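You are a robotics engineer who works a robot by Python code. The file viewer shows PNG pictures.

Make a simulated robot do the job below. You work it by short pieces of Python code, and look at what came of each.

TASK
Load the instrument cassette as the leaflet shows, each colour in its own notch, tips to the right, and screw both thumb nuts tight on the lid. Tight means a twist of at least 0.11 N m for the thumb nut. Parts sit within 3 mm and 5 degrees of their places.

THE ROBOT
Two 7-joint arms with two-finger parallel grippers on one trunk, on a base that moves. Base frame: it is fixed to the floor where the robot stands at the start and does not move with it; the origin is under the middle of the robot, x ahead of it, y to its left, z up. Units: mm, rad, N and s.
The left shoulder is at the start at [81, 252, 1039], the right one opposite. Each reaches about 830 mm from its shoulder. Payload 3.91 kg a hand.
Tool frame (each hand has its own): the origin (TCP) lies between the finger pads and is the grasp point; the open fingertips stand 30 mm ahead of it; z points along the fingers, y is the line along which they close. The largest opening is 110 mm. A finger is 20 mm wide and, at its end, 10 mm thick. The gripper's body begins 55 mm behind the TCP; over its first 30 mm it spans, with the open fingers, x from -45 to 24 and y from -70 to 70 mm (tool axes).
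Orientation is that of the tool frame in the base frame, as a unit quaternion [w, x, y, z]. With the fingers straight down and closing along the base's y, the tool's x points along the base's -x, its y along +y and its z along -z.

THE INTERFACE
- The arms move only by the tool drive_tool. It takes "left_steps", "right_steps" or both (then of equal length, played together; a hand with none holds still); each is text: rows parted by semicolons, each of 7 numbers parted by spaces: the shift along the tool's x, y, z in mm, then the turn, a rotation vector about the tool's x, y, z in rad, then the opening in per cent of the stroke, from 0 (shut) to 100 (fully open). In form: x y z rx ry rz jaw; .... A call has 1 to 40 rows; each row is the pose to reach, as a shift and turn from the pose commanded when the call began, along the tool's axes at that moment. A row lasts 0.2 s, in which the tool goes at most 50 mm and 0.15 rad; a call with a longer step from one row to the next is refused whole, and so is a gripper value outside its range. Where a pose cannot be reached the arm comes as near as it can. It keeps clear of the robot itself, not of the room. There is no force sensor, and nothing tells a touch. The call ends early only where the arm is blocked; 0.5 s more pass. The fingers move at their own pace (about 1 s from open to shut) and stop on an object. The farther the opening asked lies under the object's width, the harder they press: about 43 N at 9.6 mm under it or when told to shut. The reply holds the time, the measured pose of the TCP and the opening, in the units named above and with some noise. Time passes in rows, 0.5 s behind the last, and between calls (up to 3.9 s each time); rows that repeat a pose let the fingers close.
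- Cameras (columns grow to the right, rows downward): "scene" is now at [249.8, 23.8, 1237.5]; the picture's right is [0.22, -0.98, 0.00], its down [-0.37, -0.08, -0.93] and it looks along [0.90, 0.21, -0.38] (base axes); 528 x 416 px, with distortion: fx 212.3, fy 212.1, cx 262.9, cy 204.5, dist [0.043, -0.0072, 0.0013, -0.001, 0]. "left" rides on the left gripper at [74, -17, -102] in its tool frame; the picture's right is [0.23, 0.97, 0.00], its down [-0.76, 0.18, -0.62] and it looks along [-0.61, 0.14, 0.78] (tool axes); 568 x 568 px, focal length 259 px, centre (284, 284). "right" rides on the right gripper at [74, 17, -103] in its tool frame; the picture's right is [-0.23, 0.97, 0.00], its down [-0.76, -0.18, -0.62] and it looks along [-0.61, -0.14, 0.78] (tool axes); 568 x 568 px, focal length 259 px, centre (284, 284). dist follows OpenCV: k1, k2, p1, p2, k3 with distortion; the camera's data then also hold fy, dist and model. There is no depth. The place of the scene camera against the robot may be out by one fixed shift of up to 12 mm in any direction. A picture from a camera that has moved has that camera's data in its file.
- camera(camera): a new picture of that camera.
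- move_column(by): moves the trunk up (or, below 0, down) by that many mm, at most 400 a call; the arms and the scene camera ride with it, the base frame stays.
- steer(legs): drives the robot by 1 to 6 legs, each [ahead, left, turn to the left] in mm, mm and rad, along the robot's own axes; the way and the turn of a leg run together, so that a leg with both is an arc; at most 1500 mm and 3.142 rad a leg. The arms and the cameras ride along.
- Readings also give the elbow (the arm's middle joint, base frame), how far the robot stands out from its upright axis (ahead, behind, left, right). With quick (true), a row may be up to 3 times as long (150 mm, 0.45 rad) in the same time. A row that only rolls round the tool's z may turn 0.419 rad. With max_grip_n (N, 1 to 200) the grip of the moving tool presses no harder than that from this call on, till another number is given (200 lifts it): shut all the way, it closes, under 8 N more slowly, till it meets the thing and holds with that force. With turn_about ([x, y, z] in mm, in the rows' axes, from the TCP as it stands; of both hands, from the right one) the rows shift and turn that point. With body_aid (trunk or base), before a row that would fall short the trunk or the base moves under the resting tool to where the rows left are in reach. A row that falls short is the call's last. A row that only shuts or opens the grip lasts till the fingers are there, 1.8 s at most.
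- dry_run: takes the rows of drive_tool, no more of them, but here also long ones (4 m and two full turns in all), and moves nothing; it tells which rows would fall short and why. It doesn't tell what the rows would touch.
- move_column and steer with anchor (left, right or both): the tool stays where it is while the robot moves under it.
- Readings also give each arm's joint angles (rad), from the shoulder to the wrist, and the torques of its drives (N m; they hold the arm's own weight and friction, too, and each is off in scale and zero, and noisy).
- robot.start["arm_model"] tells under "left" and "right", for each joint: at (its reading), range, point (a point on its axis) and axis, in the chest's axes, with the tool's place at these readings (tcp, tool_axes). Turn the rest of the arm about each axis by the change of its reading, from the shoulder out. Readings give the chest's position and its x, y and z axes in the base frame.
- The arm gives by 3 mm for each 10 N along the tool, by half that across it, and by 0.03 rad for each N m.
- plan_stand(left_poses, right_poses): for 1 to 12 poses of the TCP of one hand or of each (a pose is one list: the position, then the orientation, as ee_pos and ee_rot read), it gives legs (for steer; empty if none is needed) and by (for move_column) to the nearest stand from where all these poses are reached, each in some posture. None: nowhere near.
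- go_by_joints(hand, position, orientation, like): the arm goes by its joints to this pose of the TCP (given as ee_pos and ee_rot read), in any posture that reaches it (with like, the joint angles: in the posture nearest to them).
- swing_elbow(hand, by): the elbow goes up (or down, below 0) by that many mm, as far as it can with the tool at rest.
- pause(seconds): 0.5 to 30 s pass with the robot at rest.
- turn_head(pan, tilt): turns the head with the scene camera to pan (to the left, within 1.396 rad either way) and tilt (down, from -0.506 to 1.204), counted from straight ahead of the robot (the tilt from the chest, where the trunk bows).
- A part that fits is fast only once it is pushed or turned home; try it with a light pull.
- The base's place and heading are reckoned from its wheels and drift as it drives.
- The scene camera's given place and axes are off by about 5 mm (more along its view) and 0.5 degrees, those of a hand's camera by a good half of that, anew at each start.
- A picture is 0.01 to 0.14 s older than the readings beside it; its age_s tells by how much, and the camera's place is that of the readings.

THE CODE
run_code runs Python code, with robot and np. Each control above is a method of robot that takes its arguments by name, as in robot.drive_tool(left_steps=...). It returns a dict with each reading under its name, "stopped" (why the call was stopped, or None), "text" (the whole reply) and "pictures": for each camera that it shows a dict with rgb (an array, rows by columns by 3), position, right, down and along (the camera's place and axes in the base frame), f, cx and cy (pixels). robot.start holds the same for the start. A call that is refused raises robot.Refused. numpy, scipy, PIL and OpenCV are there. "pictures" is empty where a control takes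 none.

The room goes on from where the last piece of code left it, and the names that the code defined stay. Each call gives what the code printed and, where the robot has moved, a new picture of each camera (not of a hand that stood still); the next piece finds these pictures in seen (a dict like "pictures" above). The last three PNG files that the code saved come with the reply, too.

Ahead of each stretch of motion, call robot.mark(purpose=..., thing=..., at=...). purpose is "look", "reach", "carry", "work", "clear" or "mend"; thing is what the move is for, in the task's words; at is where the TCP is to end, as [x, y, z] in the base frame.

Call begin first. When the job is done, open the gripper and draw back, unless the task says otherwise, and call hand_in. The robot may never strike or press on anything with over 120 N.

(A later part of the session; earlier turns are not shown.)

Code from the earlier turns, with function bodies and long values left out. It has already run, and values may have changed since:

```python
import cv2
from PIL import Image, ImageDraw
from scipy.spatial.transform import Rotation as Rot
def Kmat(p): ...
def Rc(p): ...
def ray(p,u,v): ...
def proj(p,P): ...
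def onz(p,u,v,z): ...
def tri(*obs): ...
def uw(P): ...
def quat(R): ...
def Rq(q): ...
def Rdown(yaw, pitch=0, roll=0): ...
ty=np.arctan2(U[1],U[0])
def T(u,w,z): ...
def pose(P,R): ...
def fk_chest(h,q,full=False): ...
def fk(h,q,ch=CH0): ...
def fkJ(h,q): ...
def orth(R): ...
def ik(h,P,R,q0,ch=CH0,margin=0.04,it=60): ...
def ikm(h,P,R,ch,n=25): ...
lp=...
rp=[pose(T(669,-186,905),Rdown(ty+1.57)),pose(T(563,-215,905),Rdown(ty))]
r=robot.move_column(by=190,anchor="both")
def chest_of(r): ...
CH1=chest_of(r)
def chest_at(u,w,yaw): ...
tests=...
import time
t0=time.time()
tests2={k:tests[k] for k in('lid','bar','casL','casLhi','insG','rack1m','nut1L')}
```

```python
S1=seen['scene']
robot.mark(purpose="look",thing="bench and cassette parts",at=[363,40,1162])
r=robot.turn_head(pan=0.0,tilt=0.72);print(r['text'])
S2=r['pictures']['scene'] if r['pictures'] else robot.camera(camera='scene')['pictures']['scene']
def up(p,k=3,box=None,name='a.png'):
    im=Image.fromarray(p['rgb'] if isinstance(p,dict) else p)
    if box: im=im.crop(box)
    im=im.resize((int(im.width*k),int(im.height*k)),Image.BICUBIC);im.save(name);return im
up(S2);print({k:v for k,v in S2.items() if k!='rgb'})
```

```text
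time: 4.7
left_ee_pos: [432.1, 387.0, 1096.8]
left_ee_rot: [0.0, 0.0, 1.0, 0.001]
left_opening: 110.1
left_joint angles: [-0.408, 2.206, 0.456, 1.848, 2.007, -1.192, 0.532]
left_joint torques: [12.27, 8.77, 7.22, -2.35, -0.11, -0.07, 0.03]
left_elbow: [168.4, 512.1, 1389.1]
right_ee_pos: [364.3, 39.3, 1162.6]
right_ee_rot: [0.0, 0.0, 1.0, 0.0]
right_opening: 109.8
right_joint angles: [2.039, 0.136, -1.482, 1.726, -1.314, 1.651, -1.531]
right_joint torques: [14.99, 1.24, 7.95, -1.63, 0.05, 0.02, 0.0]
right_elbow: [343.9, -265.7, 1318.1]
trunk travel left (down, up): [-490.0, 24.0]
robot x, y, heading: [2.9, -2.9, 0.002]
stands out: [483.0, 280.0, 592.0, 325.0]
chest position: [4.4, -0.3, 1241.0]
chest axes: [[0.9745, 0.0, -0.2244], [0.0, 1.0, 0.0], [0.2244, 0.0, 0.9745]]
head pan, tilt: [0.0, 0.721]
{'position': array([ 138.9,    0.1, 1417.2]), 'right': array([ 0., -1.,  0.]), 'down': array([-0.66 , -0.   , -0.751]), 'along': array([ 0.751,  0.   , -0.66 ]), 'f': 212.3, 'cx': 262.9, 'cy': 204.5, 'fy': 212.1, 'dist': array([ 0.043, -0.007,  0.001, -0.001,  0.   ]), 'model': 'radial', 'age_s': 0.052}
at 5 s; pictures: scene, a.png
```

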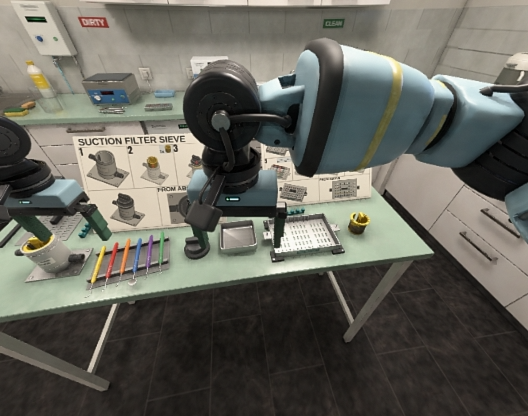

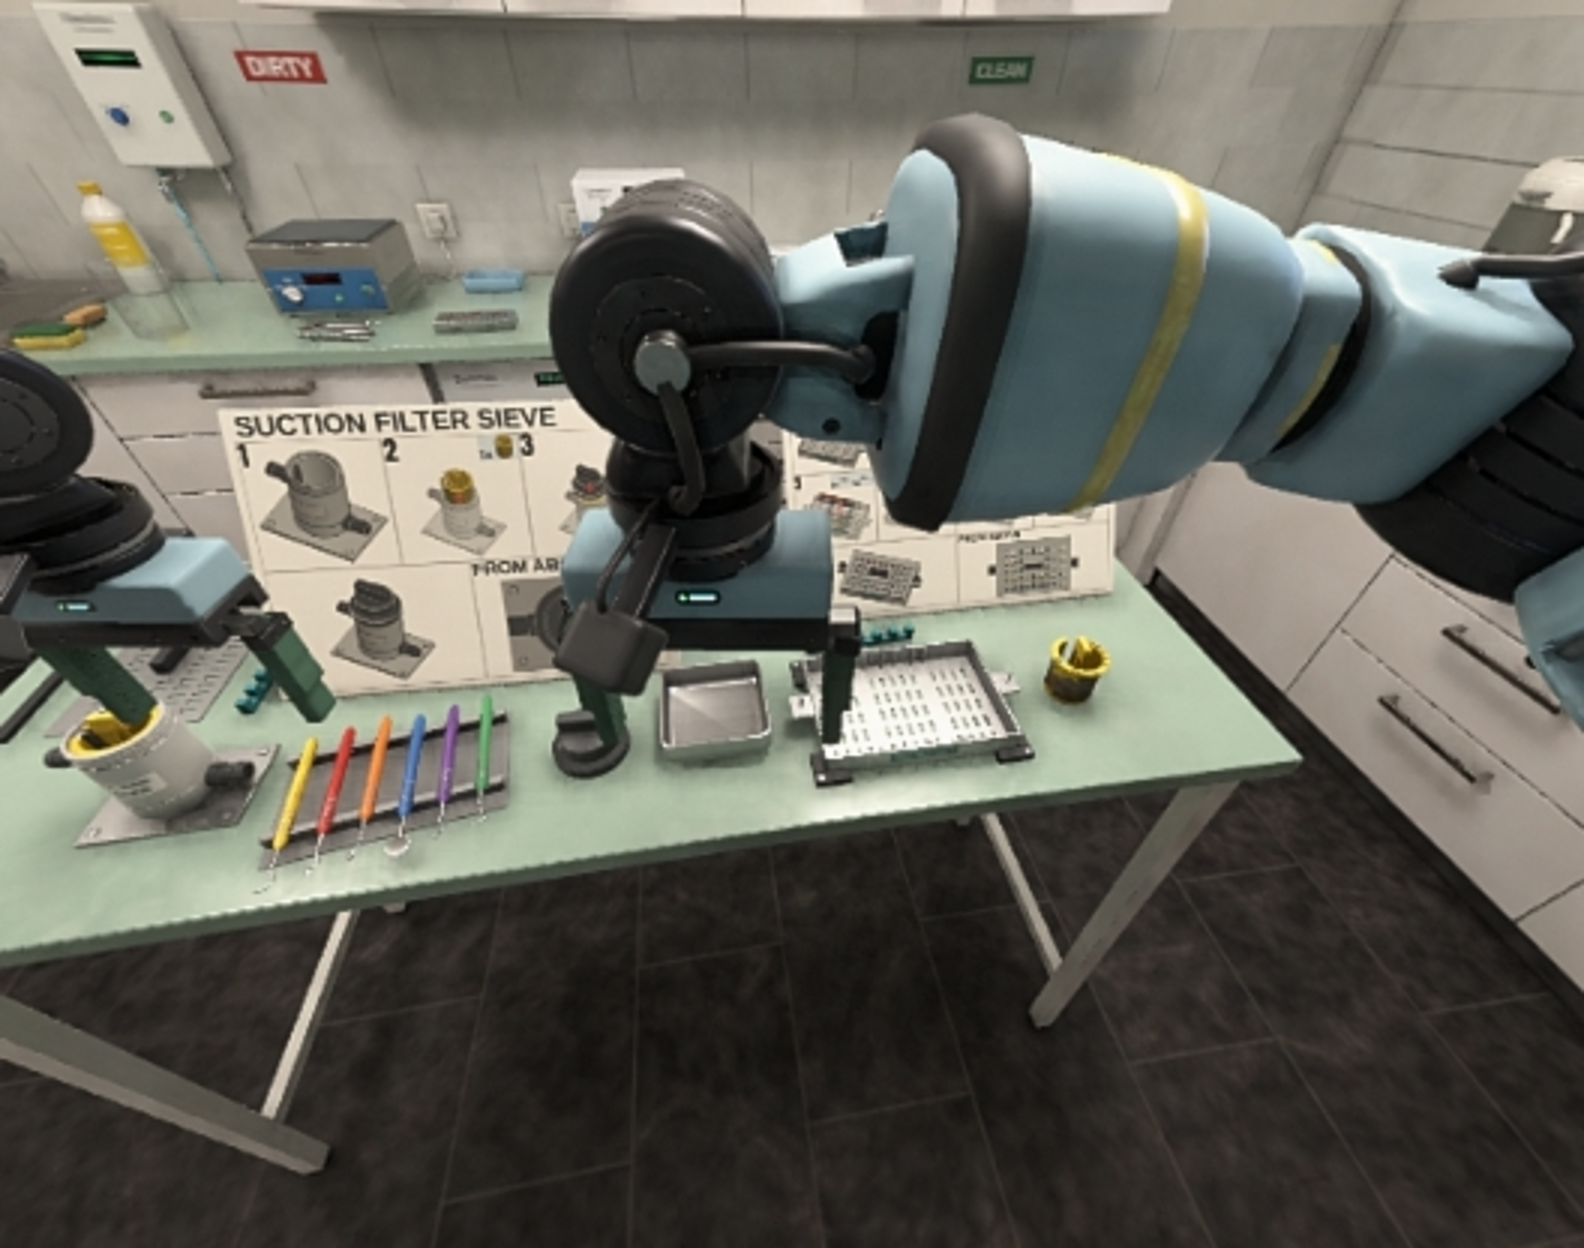

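```python
CH1=chest_of(r)
stA=T(240,-110,0);print(stA)
chA=chest_at(240,-110,-ty)
def show(h,P,R,q0,ch):
    q,e=ik(h,P,R,q0,ch);el=ch[0]+ch[1]@fkJ(h,q)[3][3];print(q,round(e,1),el);return q
Pafter=T(600,480,1080);Pbefore=Pafter-(stA-np.array([2.9,-2.9,0]));print(Pafter,Pbefore)
qL=show('left',Pbefore,Rdown(ty),[1.2,1.1,-1.2,1.6,1.6,-1.6,0],CH1)
q=qL
for P,y in[(T(700,475,905),0),(T(560,300,1000),0),(T(563,0,1000),0),(T(563,-250,905),0),(T(563,-215,905),-1.57),(T(563,0,1000),-2.3),(T(560,235,905),-3.0),(T(560,390,905),-3.0)]:
    q=show('left',P,Rdown(ty+y),q,chA)
# joint-line preview
q0=np.array(r['left_joint angles'])
for s in np.linspace(0,1,9):
    P,R,pts=fk('left',q0+(qL-q0)*s,CH1);print(round(s,2),P,R[:,2],pts[3])
```

```text
[254.149 -71.474   0.   ]
[ 518.356  567.192 1080.   ] [ 267.108  635.766 1080.   ]
[ 1.247  1.886 -1.092  1.754  1.722 -1.494  0.058] 0.0 [ -35.275  576.407 1288.946]
[ 1.132  1.445 -1.254  1.317  1.581 -1.219  0.013] 0.0 [ 336.539  507.153 1200.575]
[ 1.16   1.815 -1.198  2.322  1.506 -1.29   0.7  ] 0.0 [ 239.203  510.249 1277.012]
[ 1.277  0.735 -1.191  2.363  1.308 -1.845  1.673] 0.0 [ 511.566  383.117 1114.119]
[ 1.248 -0.015 -1.434  1.608  1.021 -1.715  1.699] 0.0 [ 561.153  145.766 1066.338]
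[ 1.428  0.097 -1.626  1.734  1.193 -1.544  0.238] 0.0 [ 586.692  182.933 1114.34 ]
[ 1.64   0.786 -1.578  2.363  1.408 -1.567 -0.566] 0.0 [ 528.929  394.752 1196.047]
[ 1.483  1.543 -1.791  2.318  1.183 -1.195 -1.994] 0.0 [ 310.159  512.437 1218.346]
[ 1.483  1.809 -1.784  2.027  1.397 -1.074 -2.59 ] 0.0 [ 226.152  510.907 1245.81 ]
0.0 [ 433.156  387.633 1096.941] [ 0.001 -0.002 -1.   ] [ 168.893  511.812 1388.164]
0.12 [ 419.192  449.252 1122.123] [ 0.034  0.071 -0.997] [ 130.256  522.967 1400.168]
0.25 [ 396.297  503.756 1140.607] [ 0.049  0.117 -0.992] [  91.828  533.481 1402.844]
0.38 [ 367.999  549.448 1149.915] [ 0.052  0.139 -0.989] [  55.822  543.194 1396.807]
0.5 [ 338.32   585.342 1149.268] [ 0.047  0.137 -0.989] [  24.189  551.973 1383.205]
0.62 [ 311.039  611.18  1139.514] [ 0.038  0.117 -0.992] [  -1.511  559.723 1363.634]
0.75 [ 289.101  627.403 1122.775] [ 0.028  0.083 -0.996] [ -20.219  566.384 1340.011]
0.88 [ 274.275  635.069 1101.913] [ 0.015  0.041 -0.999] [ -31.444  571.938 1314.42 ]
1.0 [ 267.093  635.736 1079.979] [ 0. -0. -1.] [ -35.275  576.407 1288.946]
at 5 s; pictures: none, as the robot has not moved
```

```python
robot.mark(purpose="reach",thing="rack at the left of the bench",at=[float(x) for x in Pbefore])
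r=robot.go_by_joints(hand='left',position=[float(x) for x in Pbefore],orientation=quat(Rdown(ty)),like=[float(x) for x in qL]);print(r['text'])
Lb=robot.camera(camera='left')['pictures']['left'];Sb=robot.camera(camera='scene')['pictures']['scene']
if not r['stopped']:
    robot.mark(purpose="reach",thing="cassette and its parts",at=[float(x) for x in Pafter])
    r=robot.steer(legs=[[245,-69,0]]);print(r['text'])
up(Lb,2,name='b.png')
```

```text
time: 8.8
left_ee_pos: [267.4, 636.2, 1080.7]
left_ee_rot: [0.001, -0.077, 0.997, -0.001]
left_opening: 110.1
left_joint angles: [1.18, 1.892, -1.052, 1.751, 1.74, -1.468, 0.052]
left_joint torques: [2.89, 11.65, 8.54, -0.5, -0.19, -0.02, 0.04]
left_elbow: [-33.2, 574.9, 1298.5]
right_ee_pos: [364.4, 39.4, 1162.9]
right_ee_rot: [0.0, 0.0, 1.0, 0.0]
right_opening: 109.8
right_joint angles: [2.039, 0.134, -1.482, 1.726, -1.314, 1.649, -1.531]
right_joint torques: [14.73, 1.27, 8.33, -2.21, 0.08, 0.02, 0.05]
right_elbow: [345.7, -269.2, 1322.4]
trunk travel left (down, up): [-490.0, 24.0]
robot x, y, heading: [2.9, -2.9, 0.002]
stands out: [429.0, 280.0, 707.0, 325.0]
chest position: [3.7, 0.4, 1242.5]
chest axes: [[0.9749, 0.0, -0.2226], [0.0, 1.0, 0.0], [0.2226, 0.0, 0.9749]]
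head pan, tilt: [0.0, 0.721]
time: 11.1
left_ee_pos: [505.8, 570.6, 1080.7]
left_ee_rot: [0.0, -0.083, 0.997, 0.0]
left_opening: 110.1
left_joint angles: [1.18, 1.894, -1.052, 1.752, 1.74, -1.468, 0.054]
left_joint torques: [3.91, 11.42, 8.83, -0.41, -0.15, -0.16, 0.04]
left_elbow: [203.6, 507.7, 1295.1]
right_ee_pos: [607.8, -25.0, 1162.8]
right_ee_rot: [0.0, -0.006, 1.0, 0.0]
right_opening: 109.8
right_joint angles: [2.039, 0.134, -1.484, 1.726, -1.314, 1.649, -1.531]
right_joint torques: [15.25, 1.88, 8.13, -1.56, 0.1, 0.07, 0.02]
right_elbow: [595.8, -330.7, 1319.7]
trunk travel left (down, up): [-491.0, 24.0]
robot x, y, heading: [244.2, -67.4, 0.008]
stands out: [429.0, 280.0, 707.0, 325.0]
chest position: [249.0, -69.9, 1242.3]
chest axes: [[0.9747, 0.0106, -0.2233], [-0.0108, 0.9999, 0.0002], [0.2233, 0.0022, 0.9748]]
head pan, tilt: [0.0, 0.721]
at 11 s; pictures: scene, right, left, b.png
```

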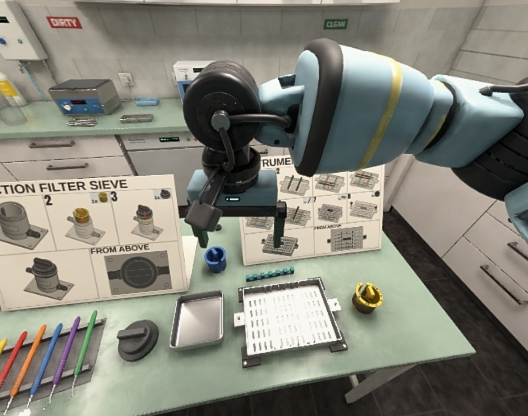

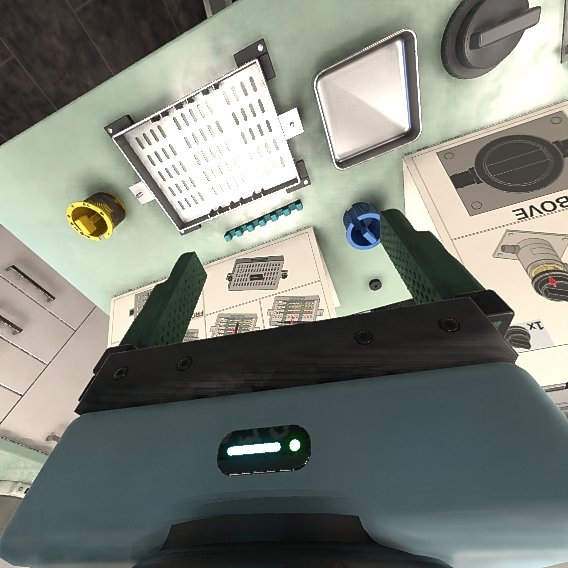

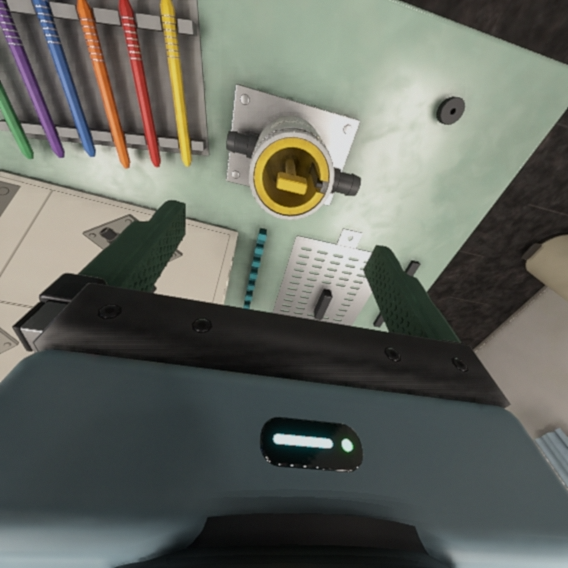

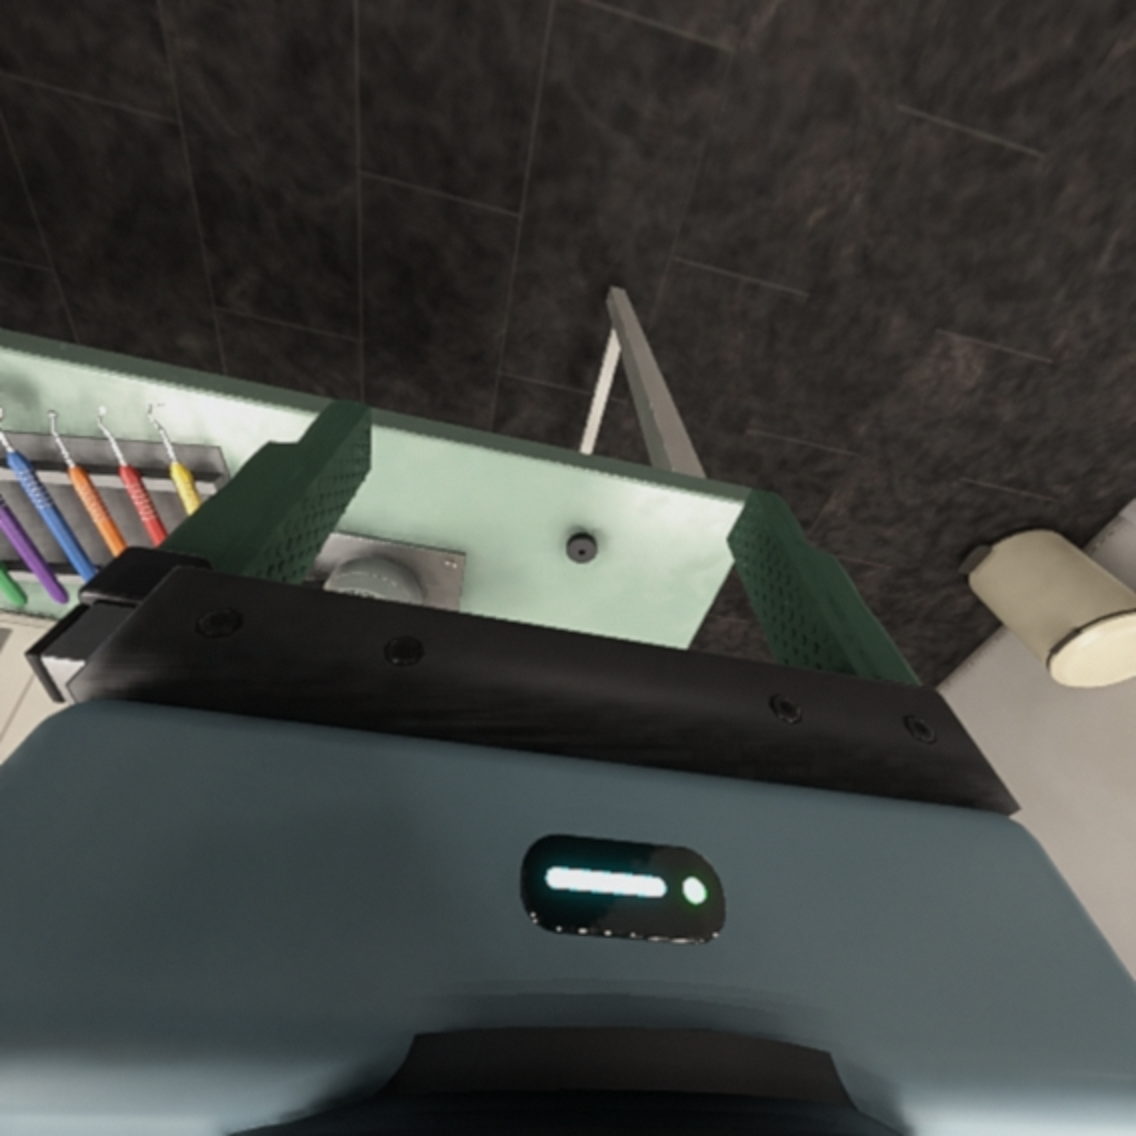

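```python
def shot(c,n=6):
    ps=[];rs=[]
    for i in range(n):
        rr=robot.camera(camera=c);ps.append(rr['pictures'][c]);rs.append(rr)
    p=dict(ps[0]);p['rgb']=np.clip(np.mean([x['rgb'] for x in ps],0)+.5,0,255).astype(np.uint8)
    for k in('position','right','down','along'):p[k]=np.mean([x[k] for x in ps],0)
    p['sd']=np.std([x['position'] for x in ps],0)
    for h in('left','right'):
        p[h+'P']=np.mean([x[h+'_ee_pos'] for x in rs],0);p[h+'R']=orth(np.mean([Rq(x[h+'_ee_rot']) for x in rs],0));p[h+'sd']=np.std([x[h+'_ee_pos'] for x in rs],0)
        p[h+'q']=np.mean([x[h+'_joint angles'] for x in rs],0);p[h+'o']=np.mean([x[h+'_opening'] for x in rs])
    p['chest']=(np.mean([x['chest position'] for x in rs],0),orth(np.mean([x['chest axes'] for x in rs],0).T));p['time']=rs[-1]['time']
    return p
R1=shot('right');L1=shot('left');S3=shot('scene')
for p in(R1,L1,S3):print(p['position'],p['sd'],p['rightP'],p['rightsd'],p['time'])
def upr(p,k,box,name):
    im=Image.fromarray(p['rgb']).crop(box);im=im.resize((int(im.width*k),int(im.height*k)),Image.BICUBIC).rotate(180);im.save(name)
up(R1,5,(90,20,400,300),'a.png');up(L1,5,(200,80,480,340),'b.png');up(S3,6,(190,140,400,380),'c.png')
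```

```text
Traceback (most recent call last):
  File "code14", line 14, in <module>
    R1=shot('right');L1=shot('left');S3=shot('scene')
  File "code14", line 10, in shot
    p[h+'P']=np.mean([x[h+'_ee_pos'] for x in rs],0);p[h+'R']=orth(np.mean([Rq(x[h+'_ee_rot']) for x in rs],0));p[h+'sd']=np.std([x[h+'_ee_pos'] for x in rs],0)
                      ~^^^^^^^^^^^^^
KeyError: 'left_ee_pos'
at 11 s; pictures: none, as the robot has not moved
```

```python
rr=robot.camera(camera='right');print({k:v for k,v in rr.items() if k!='pictures'})
ps=[robot.camera(camera='right')['pictures']['right'] for i in range(5)]
for p in ps:print(p['position'],p['along'],p['age_s'],np.abs(p['rgb'].astype(float)-ps[0]['rgb']).mean())
print(seen['right']['position'],{k:v for k,v in r.items() if k not in('pictures','text')}.keys())
```

```text
{'stopped': None, 'text': 'taken', 'taken': ''}
[ 533.8  -10.8 1263. ] [ 0.609 -0.133 -0.782] 0.041 0.0
[ 533.8  -10.8 1263. ] [ 0.609 -0.133 -0.782] 0.041 1.3598440702902863
[ 533.8  -10.8 1263. ] [ 0.609 -0.133 -0.782] 0.041 6.440384678965813
[ 533.8  -10.8 1263. ] [ 0.609 -0.133 -0.782] 0.041 5.784357848971765
[ 533.8  -10.8 1263. ] [ 0.609 -0.133 -0.782] 0.041 6.648266506314885
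[ 533.8  -10.8 1263. ] dict_keys(['stopped', 'time', 'left_ee_pos', 'left_ee_rot', 'left_opening', 'left_joint angles', 'left_joint torques', 'left_elbow', 'right_ee_pos', 'right_ee_rot', 'right_opening', 'right_joint angles', 'right_joint torques', 'right_elbow', 'trunk travel left (down, up)', 'robot x, y, heading', 'stands out', 'chest position', 'chest axes', 'head pan, tilt'])
at 11 s; pictures: none, as the robot has not moved
```

```python
LOG=[]
def shot(c,n=6):
    ps=[robot.camera(camera=c)['pictures'][c] for i in range(n)]
    p=dict(ps[0]);p['f32']=np.mean([x['rgb'] for x in ps],0).astype(np.float32);p['rgb']=np.clip(p['f32']+.5,0,255).astype(np.uint8)
    p['cam']=c;p['r']={k:v for k,v in r.items() if k not in('pictures','text')};LOG.append(p)
    return p
R1=shot('right');L1=shot('left');S3=shot('scene')
up(R1,4,(90,20,400,300),'a.png');up(L1,4.5,(200,80,480,340),'b.png');up(S3,5.5,(190,140,400,380),'c.png')
```

```text
at 11 s; pictures: a.png, b.png, c.png
```

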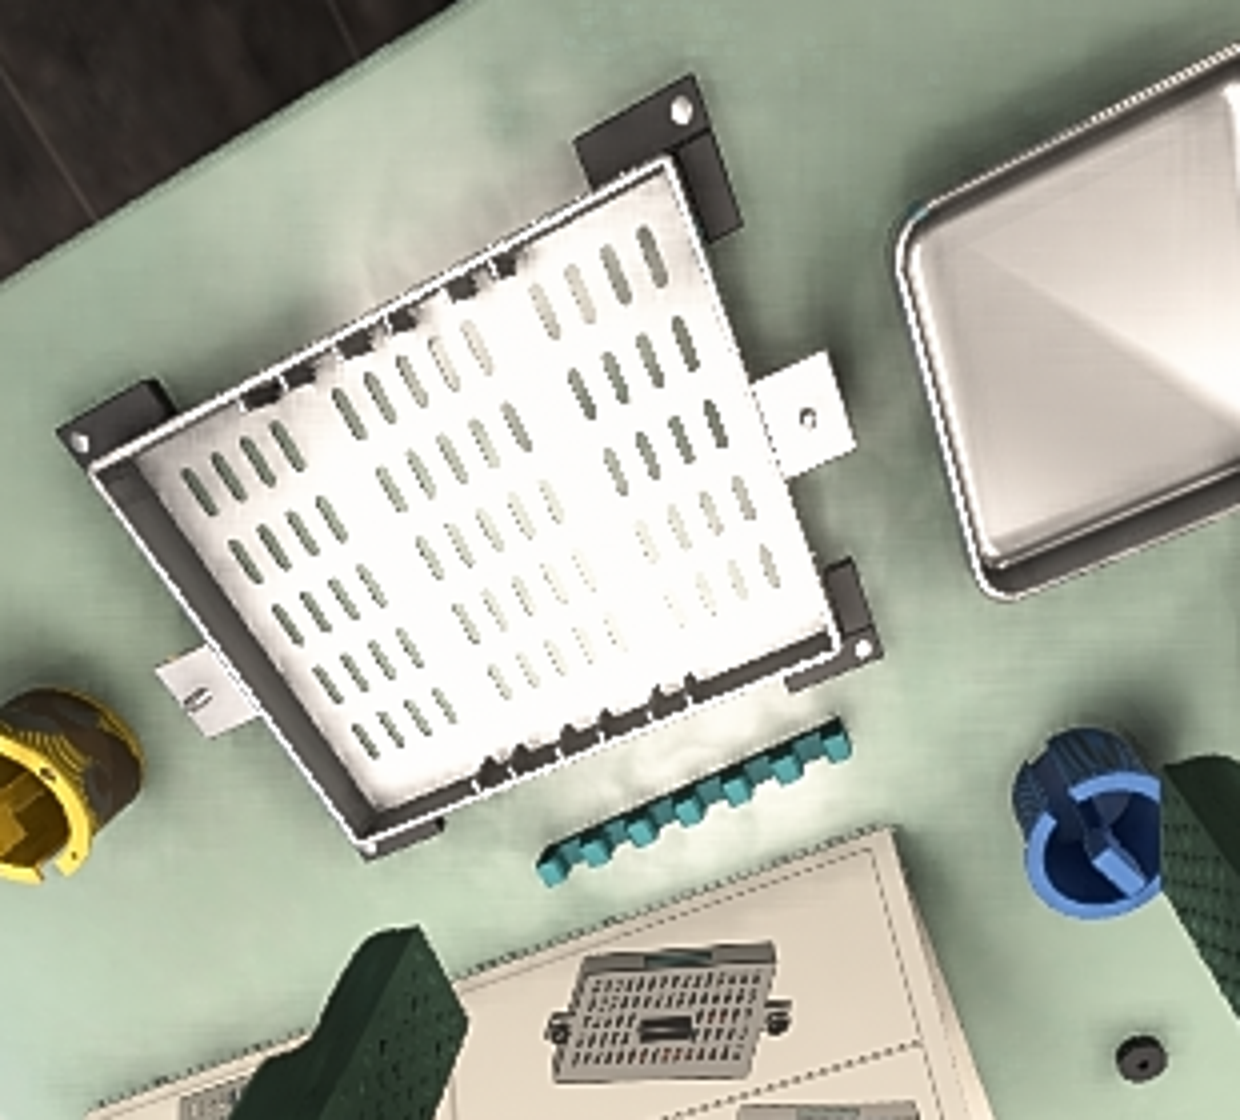

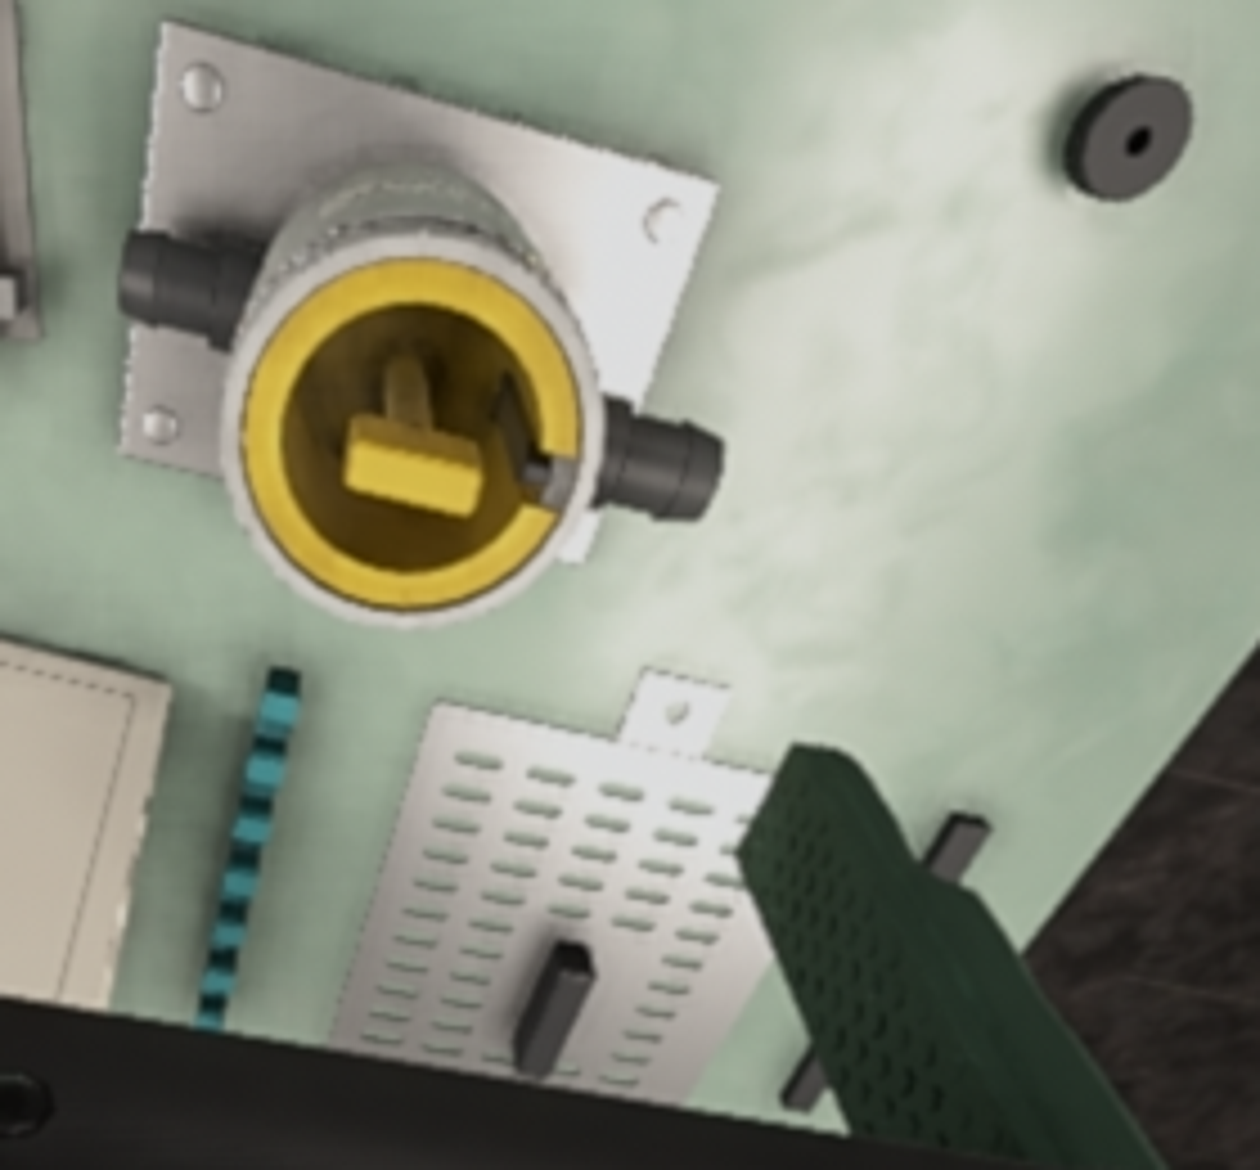

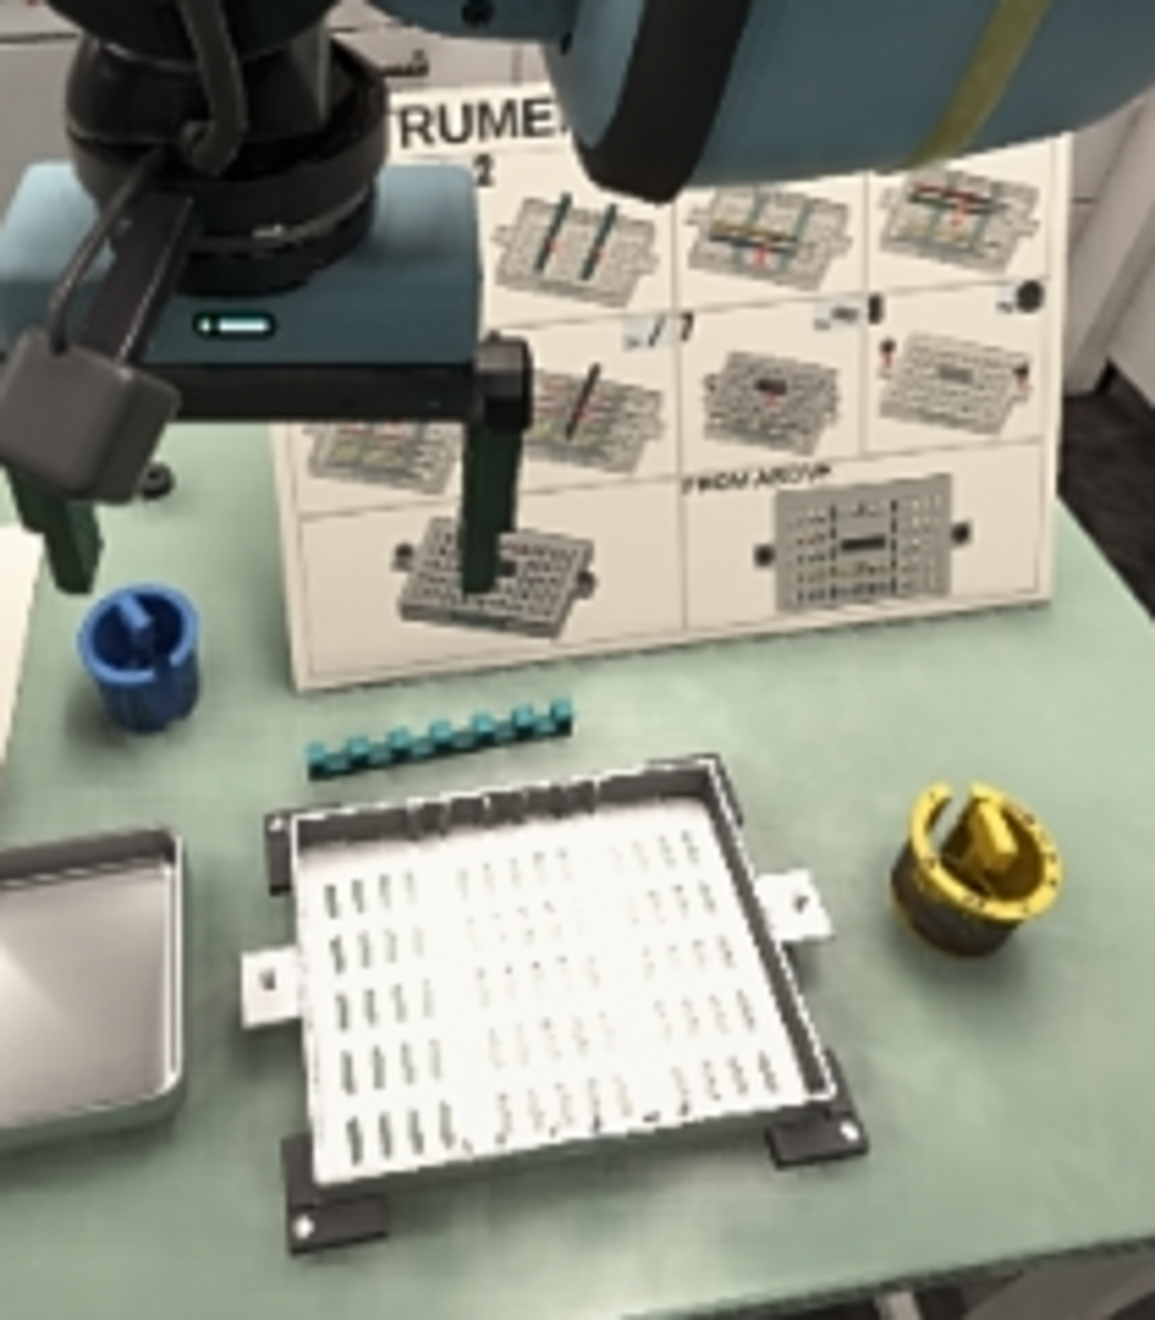

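```python
BL=onz(S3,297/5.5+190,692/5.5+140,875);BR=onz(S3,1052/5.5+190,603/5.5+140,875);print(BL,BR,np.linalg.norm(BL-BR))
print(onz(R1,893/4+90,828/4+20,875))
CT={}
for h,p in(('left',L1),('right',R1)):
    Rt=Rq(r[h+'_ee_rot']);CT[h]=(Rt.T@(p['position']-np.array(r[h+'_ee_pos'])),Rt.T@Rc(p));print(CT[h])
CMD={h:(np.array(r[h+'_ee_pos']),Rq(r[h+'_ee_rot'])) for h in('left','right')}
JAW={'left':100.,'right':100.}
def sync():
    for h in CMD: CMD[h]=(np.array(r[h+'_ee_pos']),Rq(r[h+'_ee_rot']))
def rows_text(h,poses):
    P0,R0=CMD[h];out=[]
    for P,R,j in poses:
        d=R0.T@(P-P0);rv=Rot.from_matrix(R0.T@R).as_rotvec()
        out.append(' '.join(f'{x:.2f}' for x in d)+' '+' '.join(f'{x:.5f}' for x in rv)+f' {j:.1f}')
    return '; '.join(out)
def path(h,wps,v=40,w=0.125,blend=35,start=None,nmin=1):
    """wps: list of (P,R,jaw); rounded corners, eased ends"""
    s0=start or (CMD[h][0],CMD[h][1],JAW[h]);pts=[s0]+[(np.array(a,float),b,c) for a,b,c in wps]
    Ps=[];Qs=[];Js=[]
    for a,b in zip(pts[:-1],pts[1:]):
        rv=Rot.from_matrix(a[1].T@b[1]).as_rotvec();n=max(2,int(40*max(np.linalg.norm(b[0]-a[0])/v,np.linalg.norm(rv)/w)))
        s=np.arange(n)/n
        Ps.append(a[0]+np.outer(s,b[0]-a[0]));Qs.append(a[1]@Rot.from_rotvec(np.outer(s,rv)).as_matrix());Js.append(a[2]+s*(b[2]-a[2]))
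    Ps=np.vstack(Ps+[pts[-1][0][None]]);Qs=np.vstack(Qs+[pts[-1][1][None]]);Js=np.r_[np.concatenate(Js),pts[-1][2]]
    k=max(1,int(40*max(blend/v,0.5)*2));k=min(k,len(Ps))
    def sm(A):
        A2=np.concatenate([np.repeat(A[:1],k,0),A,np.repeat(A[-1:],k,0)]);c=np.cumsum(np.concatenate([np.zeros_like(A2[:1]),A2]),0)
        return ((c[k:]-c[:-k])/k)
    Ps,Qs,Js=sm(Ps),sm(Qs),sm(Js);N=len(Ps)-1;n=max(nmin,int(np.ceil(N/40)))
    return [(Ps[i],orth(Qs[i]),float(np.clip(Js[i],0,100))) for i in np.round(np.arange(1,n+1)*N/n).astype(int)]
def brief(hs=('left','right')):
    for h in hs:
        P=np.array(r[h+'_ee_pos']);R=Rq(r[h+'_ee_rot'])
        print(h,'t',r['time'],'P',P,'dev',P-CMD[h][0],'rot dev',Rot.from_matrix(R@CMD[h][1].T).as_rotvec(),'open',r[h+'_opening'],'\n   q',r[h+'_joint angles'],'tq',r[h+'_joint torques'],'elbow',r[h+'_elbow'])
    if r['stopped']:print('STOPPED',r['stopped'])
HIST=[]
def run(left=None,right=None,dry=False,quiet=False,**kw):
    global r
    d={h:list(x) for h,x in(('left',left),('right',right)) if x}
    n=max(len(x) for x in d.values())
    for h in d:d[h]+=[d[h][-1]]*(n-len(d[h]))
    a={h+'_steps':rows_text(h,d[h]) for h in d}
    if dry:
        print(n,'rows:',robot.dry_run(**a)['text']);return
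    r=robot.drive_tool(**a,**kw)
    for h in d:CMD[h]=(d[h][-1][0].copy(),d[h][-1][1].copy());JAW[h]=d[h][-1][2]
    HIST.append(({h:CMD[h] for h in CMD},{k:v for k,v in r.items() if k not in('pictures',)}))
    extra=[l for l in r['text'].split('\n') if l.split(':')[0] not in('time','trunk travel left (down, up)','robot x, y, heading','stands out','chest position','chest axes','head pan, tilt') and not l.startswith(('left_','right_'))]
    if extra:print('NOTE',extra)
    if not quiet:brief(tuple(d))
    return r
def cam_at(h,P,R):
    c=R@CT[h][1];return dict(position=P+R@CT[h][0],right=c[:,0],down=c[:,1],along=c[:,2],f=258.6,cx=284.,cy=284.)
lw=(BL-BR)/np.linalg.norm(BL-BR);lu=np.array([lw[1],-lw[0],0]);lup=lu*0.485+np.array([0,0,0.875]);ln=-lu*0.875+np.array([0,0,0.485])
# camera looks a little flatter than square-on
Cc=(BL+BR)/2+lup*285+ln*235
al=-ln*np.cos(0.2)+lup*np.sin(0.2);dn=np.cross(al,lw)
Rcam=np.array([lw,dn,al]).T;Rt=orth(Rcam@CT['right'][1].T);Pt=Cc-Rt@CT['right'][0];print(Pt,Rt)
c=cam_at('right',Pt,Rt)
for a in(95,185,270,297):print(a,proj(c,[BL+lup*a,(BL+BR)/2+lup*a,BR+lup*a]).round().tolist())
pr=path('right',[(Pt,Rt,100)]);run(right=pr,dry=True)
```

```text
[730.34   -8.738 875.   ] [ 793.909 -427.985  875.   ] 424.0391315866919
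[729.871  -4.7   875.   ]
(array([  73.256,  -16.616, -100.2  ]), array([[ 0.227, -0.762, -0.606],
       [ 0.974,  0.177,  0.142],
       [-0.001, -0.623,  0.783]]))
(array([  73.824,   15.087, -100.2  ]), array([[-0.227, -0.762, -0.607],
       [ 0.974, -0.178, -0.141],
       [-0.001, -0.623,  0.782]]))
[ 812.277 -208.784 1197.239] [[-0.765 -0.332  0.552]
 [-0.346  0.935  0.083]
 [-0.543 -0.128 -0.83 ]]
95 [[569.0, -29.0], [284.0, -29.0], [-1.0, -29.0]]
185 [[544.0, 106.0], [284.0, 106.0], [24.0, 106.0]]
270 [[525.0, 214.0], [284.0, 214.0], [43.0, 214.0]]
297 [[520.0, 245.0], [284.0, 245.0], [48.0, 245.0]]
9 rows: every row is in reach
at 11 s; pictures: scene
```

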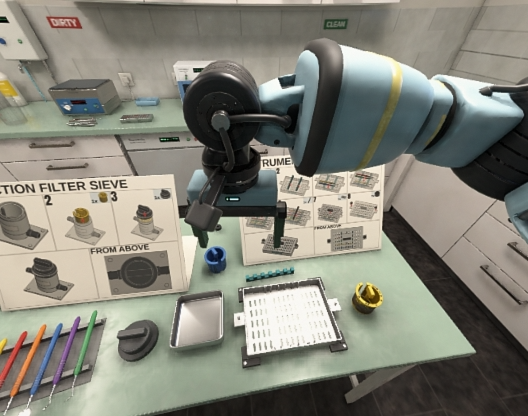

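```python
Pt=Pt-lup*18
robot.mark(purpose="look",thing="leaflet",at=Pt.tolist())
run(right=path('right',[(Pt,Rt,100)]))
R2=shot('right',10);S4=shot('scene')
def rect(p,O,ex,ey,x0,x1,y0,y1,k,name=None,interp=cv2.INTER_CUBIC,gamma=1,grid=None):
    xs=np.arange(x0,x1,1/k);ys=np.arange(y1,y0,-1/k)
    X,Y=np.meshgrid(xs,ys);P=O+X[...,None]*ex+Y[...,None]*ey
    c=(P.reshape(-1,3)-p['position'])@Rc(p);x=c[:,0]/c[:,2];y=c[:,1]/c[:,2]
    if 'dist' in p:
        k1,k2,p1,p2,k3=p['dist'];r2=x*x+y*y;f=1+k1*r2+k2*r2*r2
        x,y=x*f+2*p1*x*y+p2*(r2+2*x*x),y*f+p1*(r2+2*y*y)+2*p2*x*y
    mu=(x*p['f']+p['cx']).reshape(X.shape).astype(np.float32);mv=(y*p.get('fy',p['f'])+p['cy']).reshape(X.shape).astype(np.float32)
    im=cv2.remap(p.get('f32',p['rgb']).astype(np.float32),mu,mv,interp)
    im=(255*(np.clip(im,0,255)/255)**gamma).astype(np.uint8)
    if grid:
        I=Image.fromarray(im);d=ImageDraw.Draw(I)
        for g in np.arange(np.ceil(x0/grid)*grid,x1,grid):
            d.line([((g-x0)*k,0),((g-x0)*k,8)],fill=(255,0,0));d.text(((g-x0)*k+2,8),f'{g:.0f}',fill=(255,0,0))
            for g2 in np.arange(np.ceil(y0/grid)*grid,y1,grid):
                a,b=(g-x0)*k,(y1-g2)*k;d.line([(a-2,b),(a+2,b)],fill=(255,0,0));d.line([(a,b-2),(a,b+2)],fill=(255,0,0))
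        for g in np.arange(np.ceil(y0/grid)*grid,y1,grid):
            d.text((2,(y1-g)*k-5),f'{g:.0f}',fill=(255,0,0))
        im=np.array(I)
    if name:Image.fromarray(im).save(name)
    return im
rect(R2,BL,-lw,lup,-5,215,85,300,6,'a.png');rect(R2,BL,-lw,lup,205,425,85,300,6,'b.png');rect(S4,BL,-lw,lup,-5,430,-5,305,3,'c.png');
```

```text
NOTE ["right joints allow a turn about the tool's z of: [5.76, -0.698]"]
right t 13.2 P [ 802.4 -208.  1179.5] dev [-1.246  2.093 -1.989] rot dev [-0.001  0.001 -0.003] open 109.8 
   q [2.04, 0.644, -1.58, 1.787, -1.861, 1.351, -2.321] tq [14.33, -0.24, 7.8, -0.79, -0.51, -0.16, 0.02] elbow [549.2, -493.1, 1301.9]
at 13 s; pictures: scene, right, a.png, b.png, c.png
```

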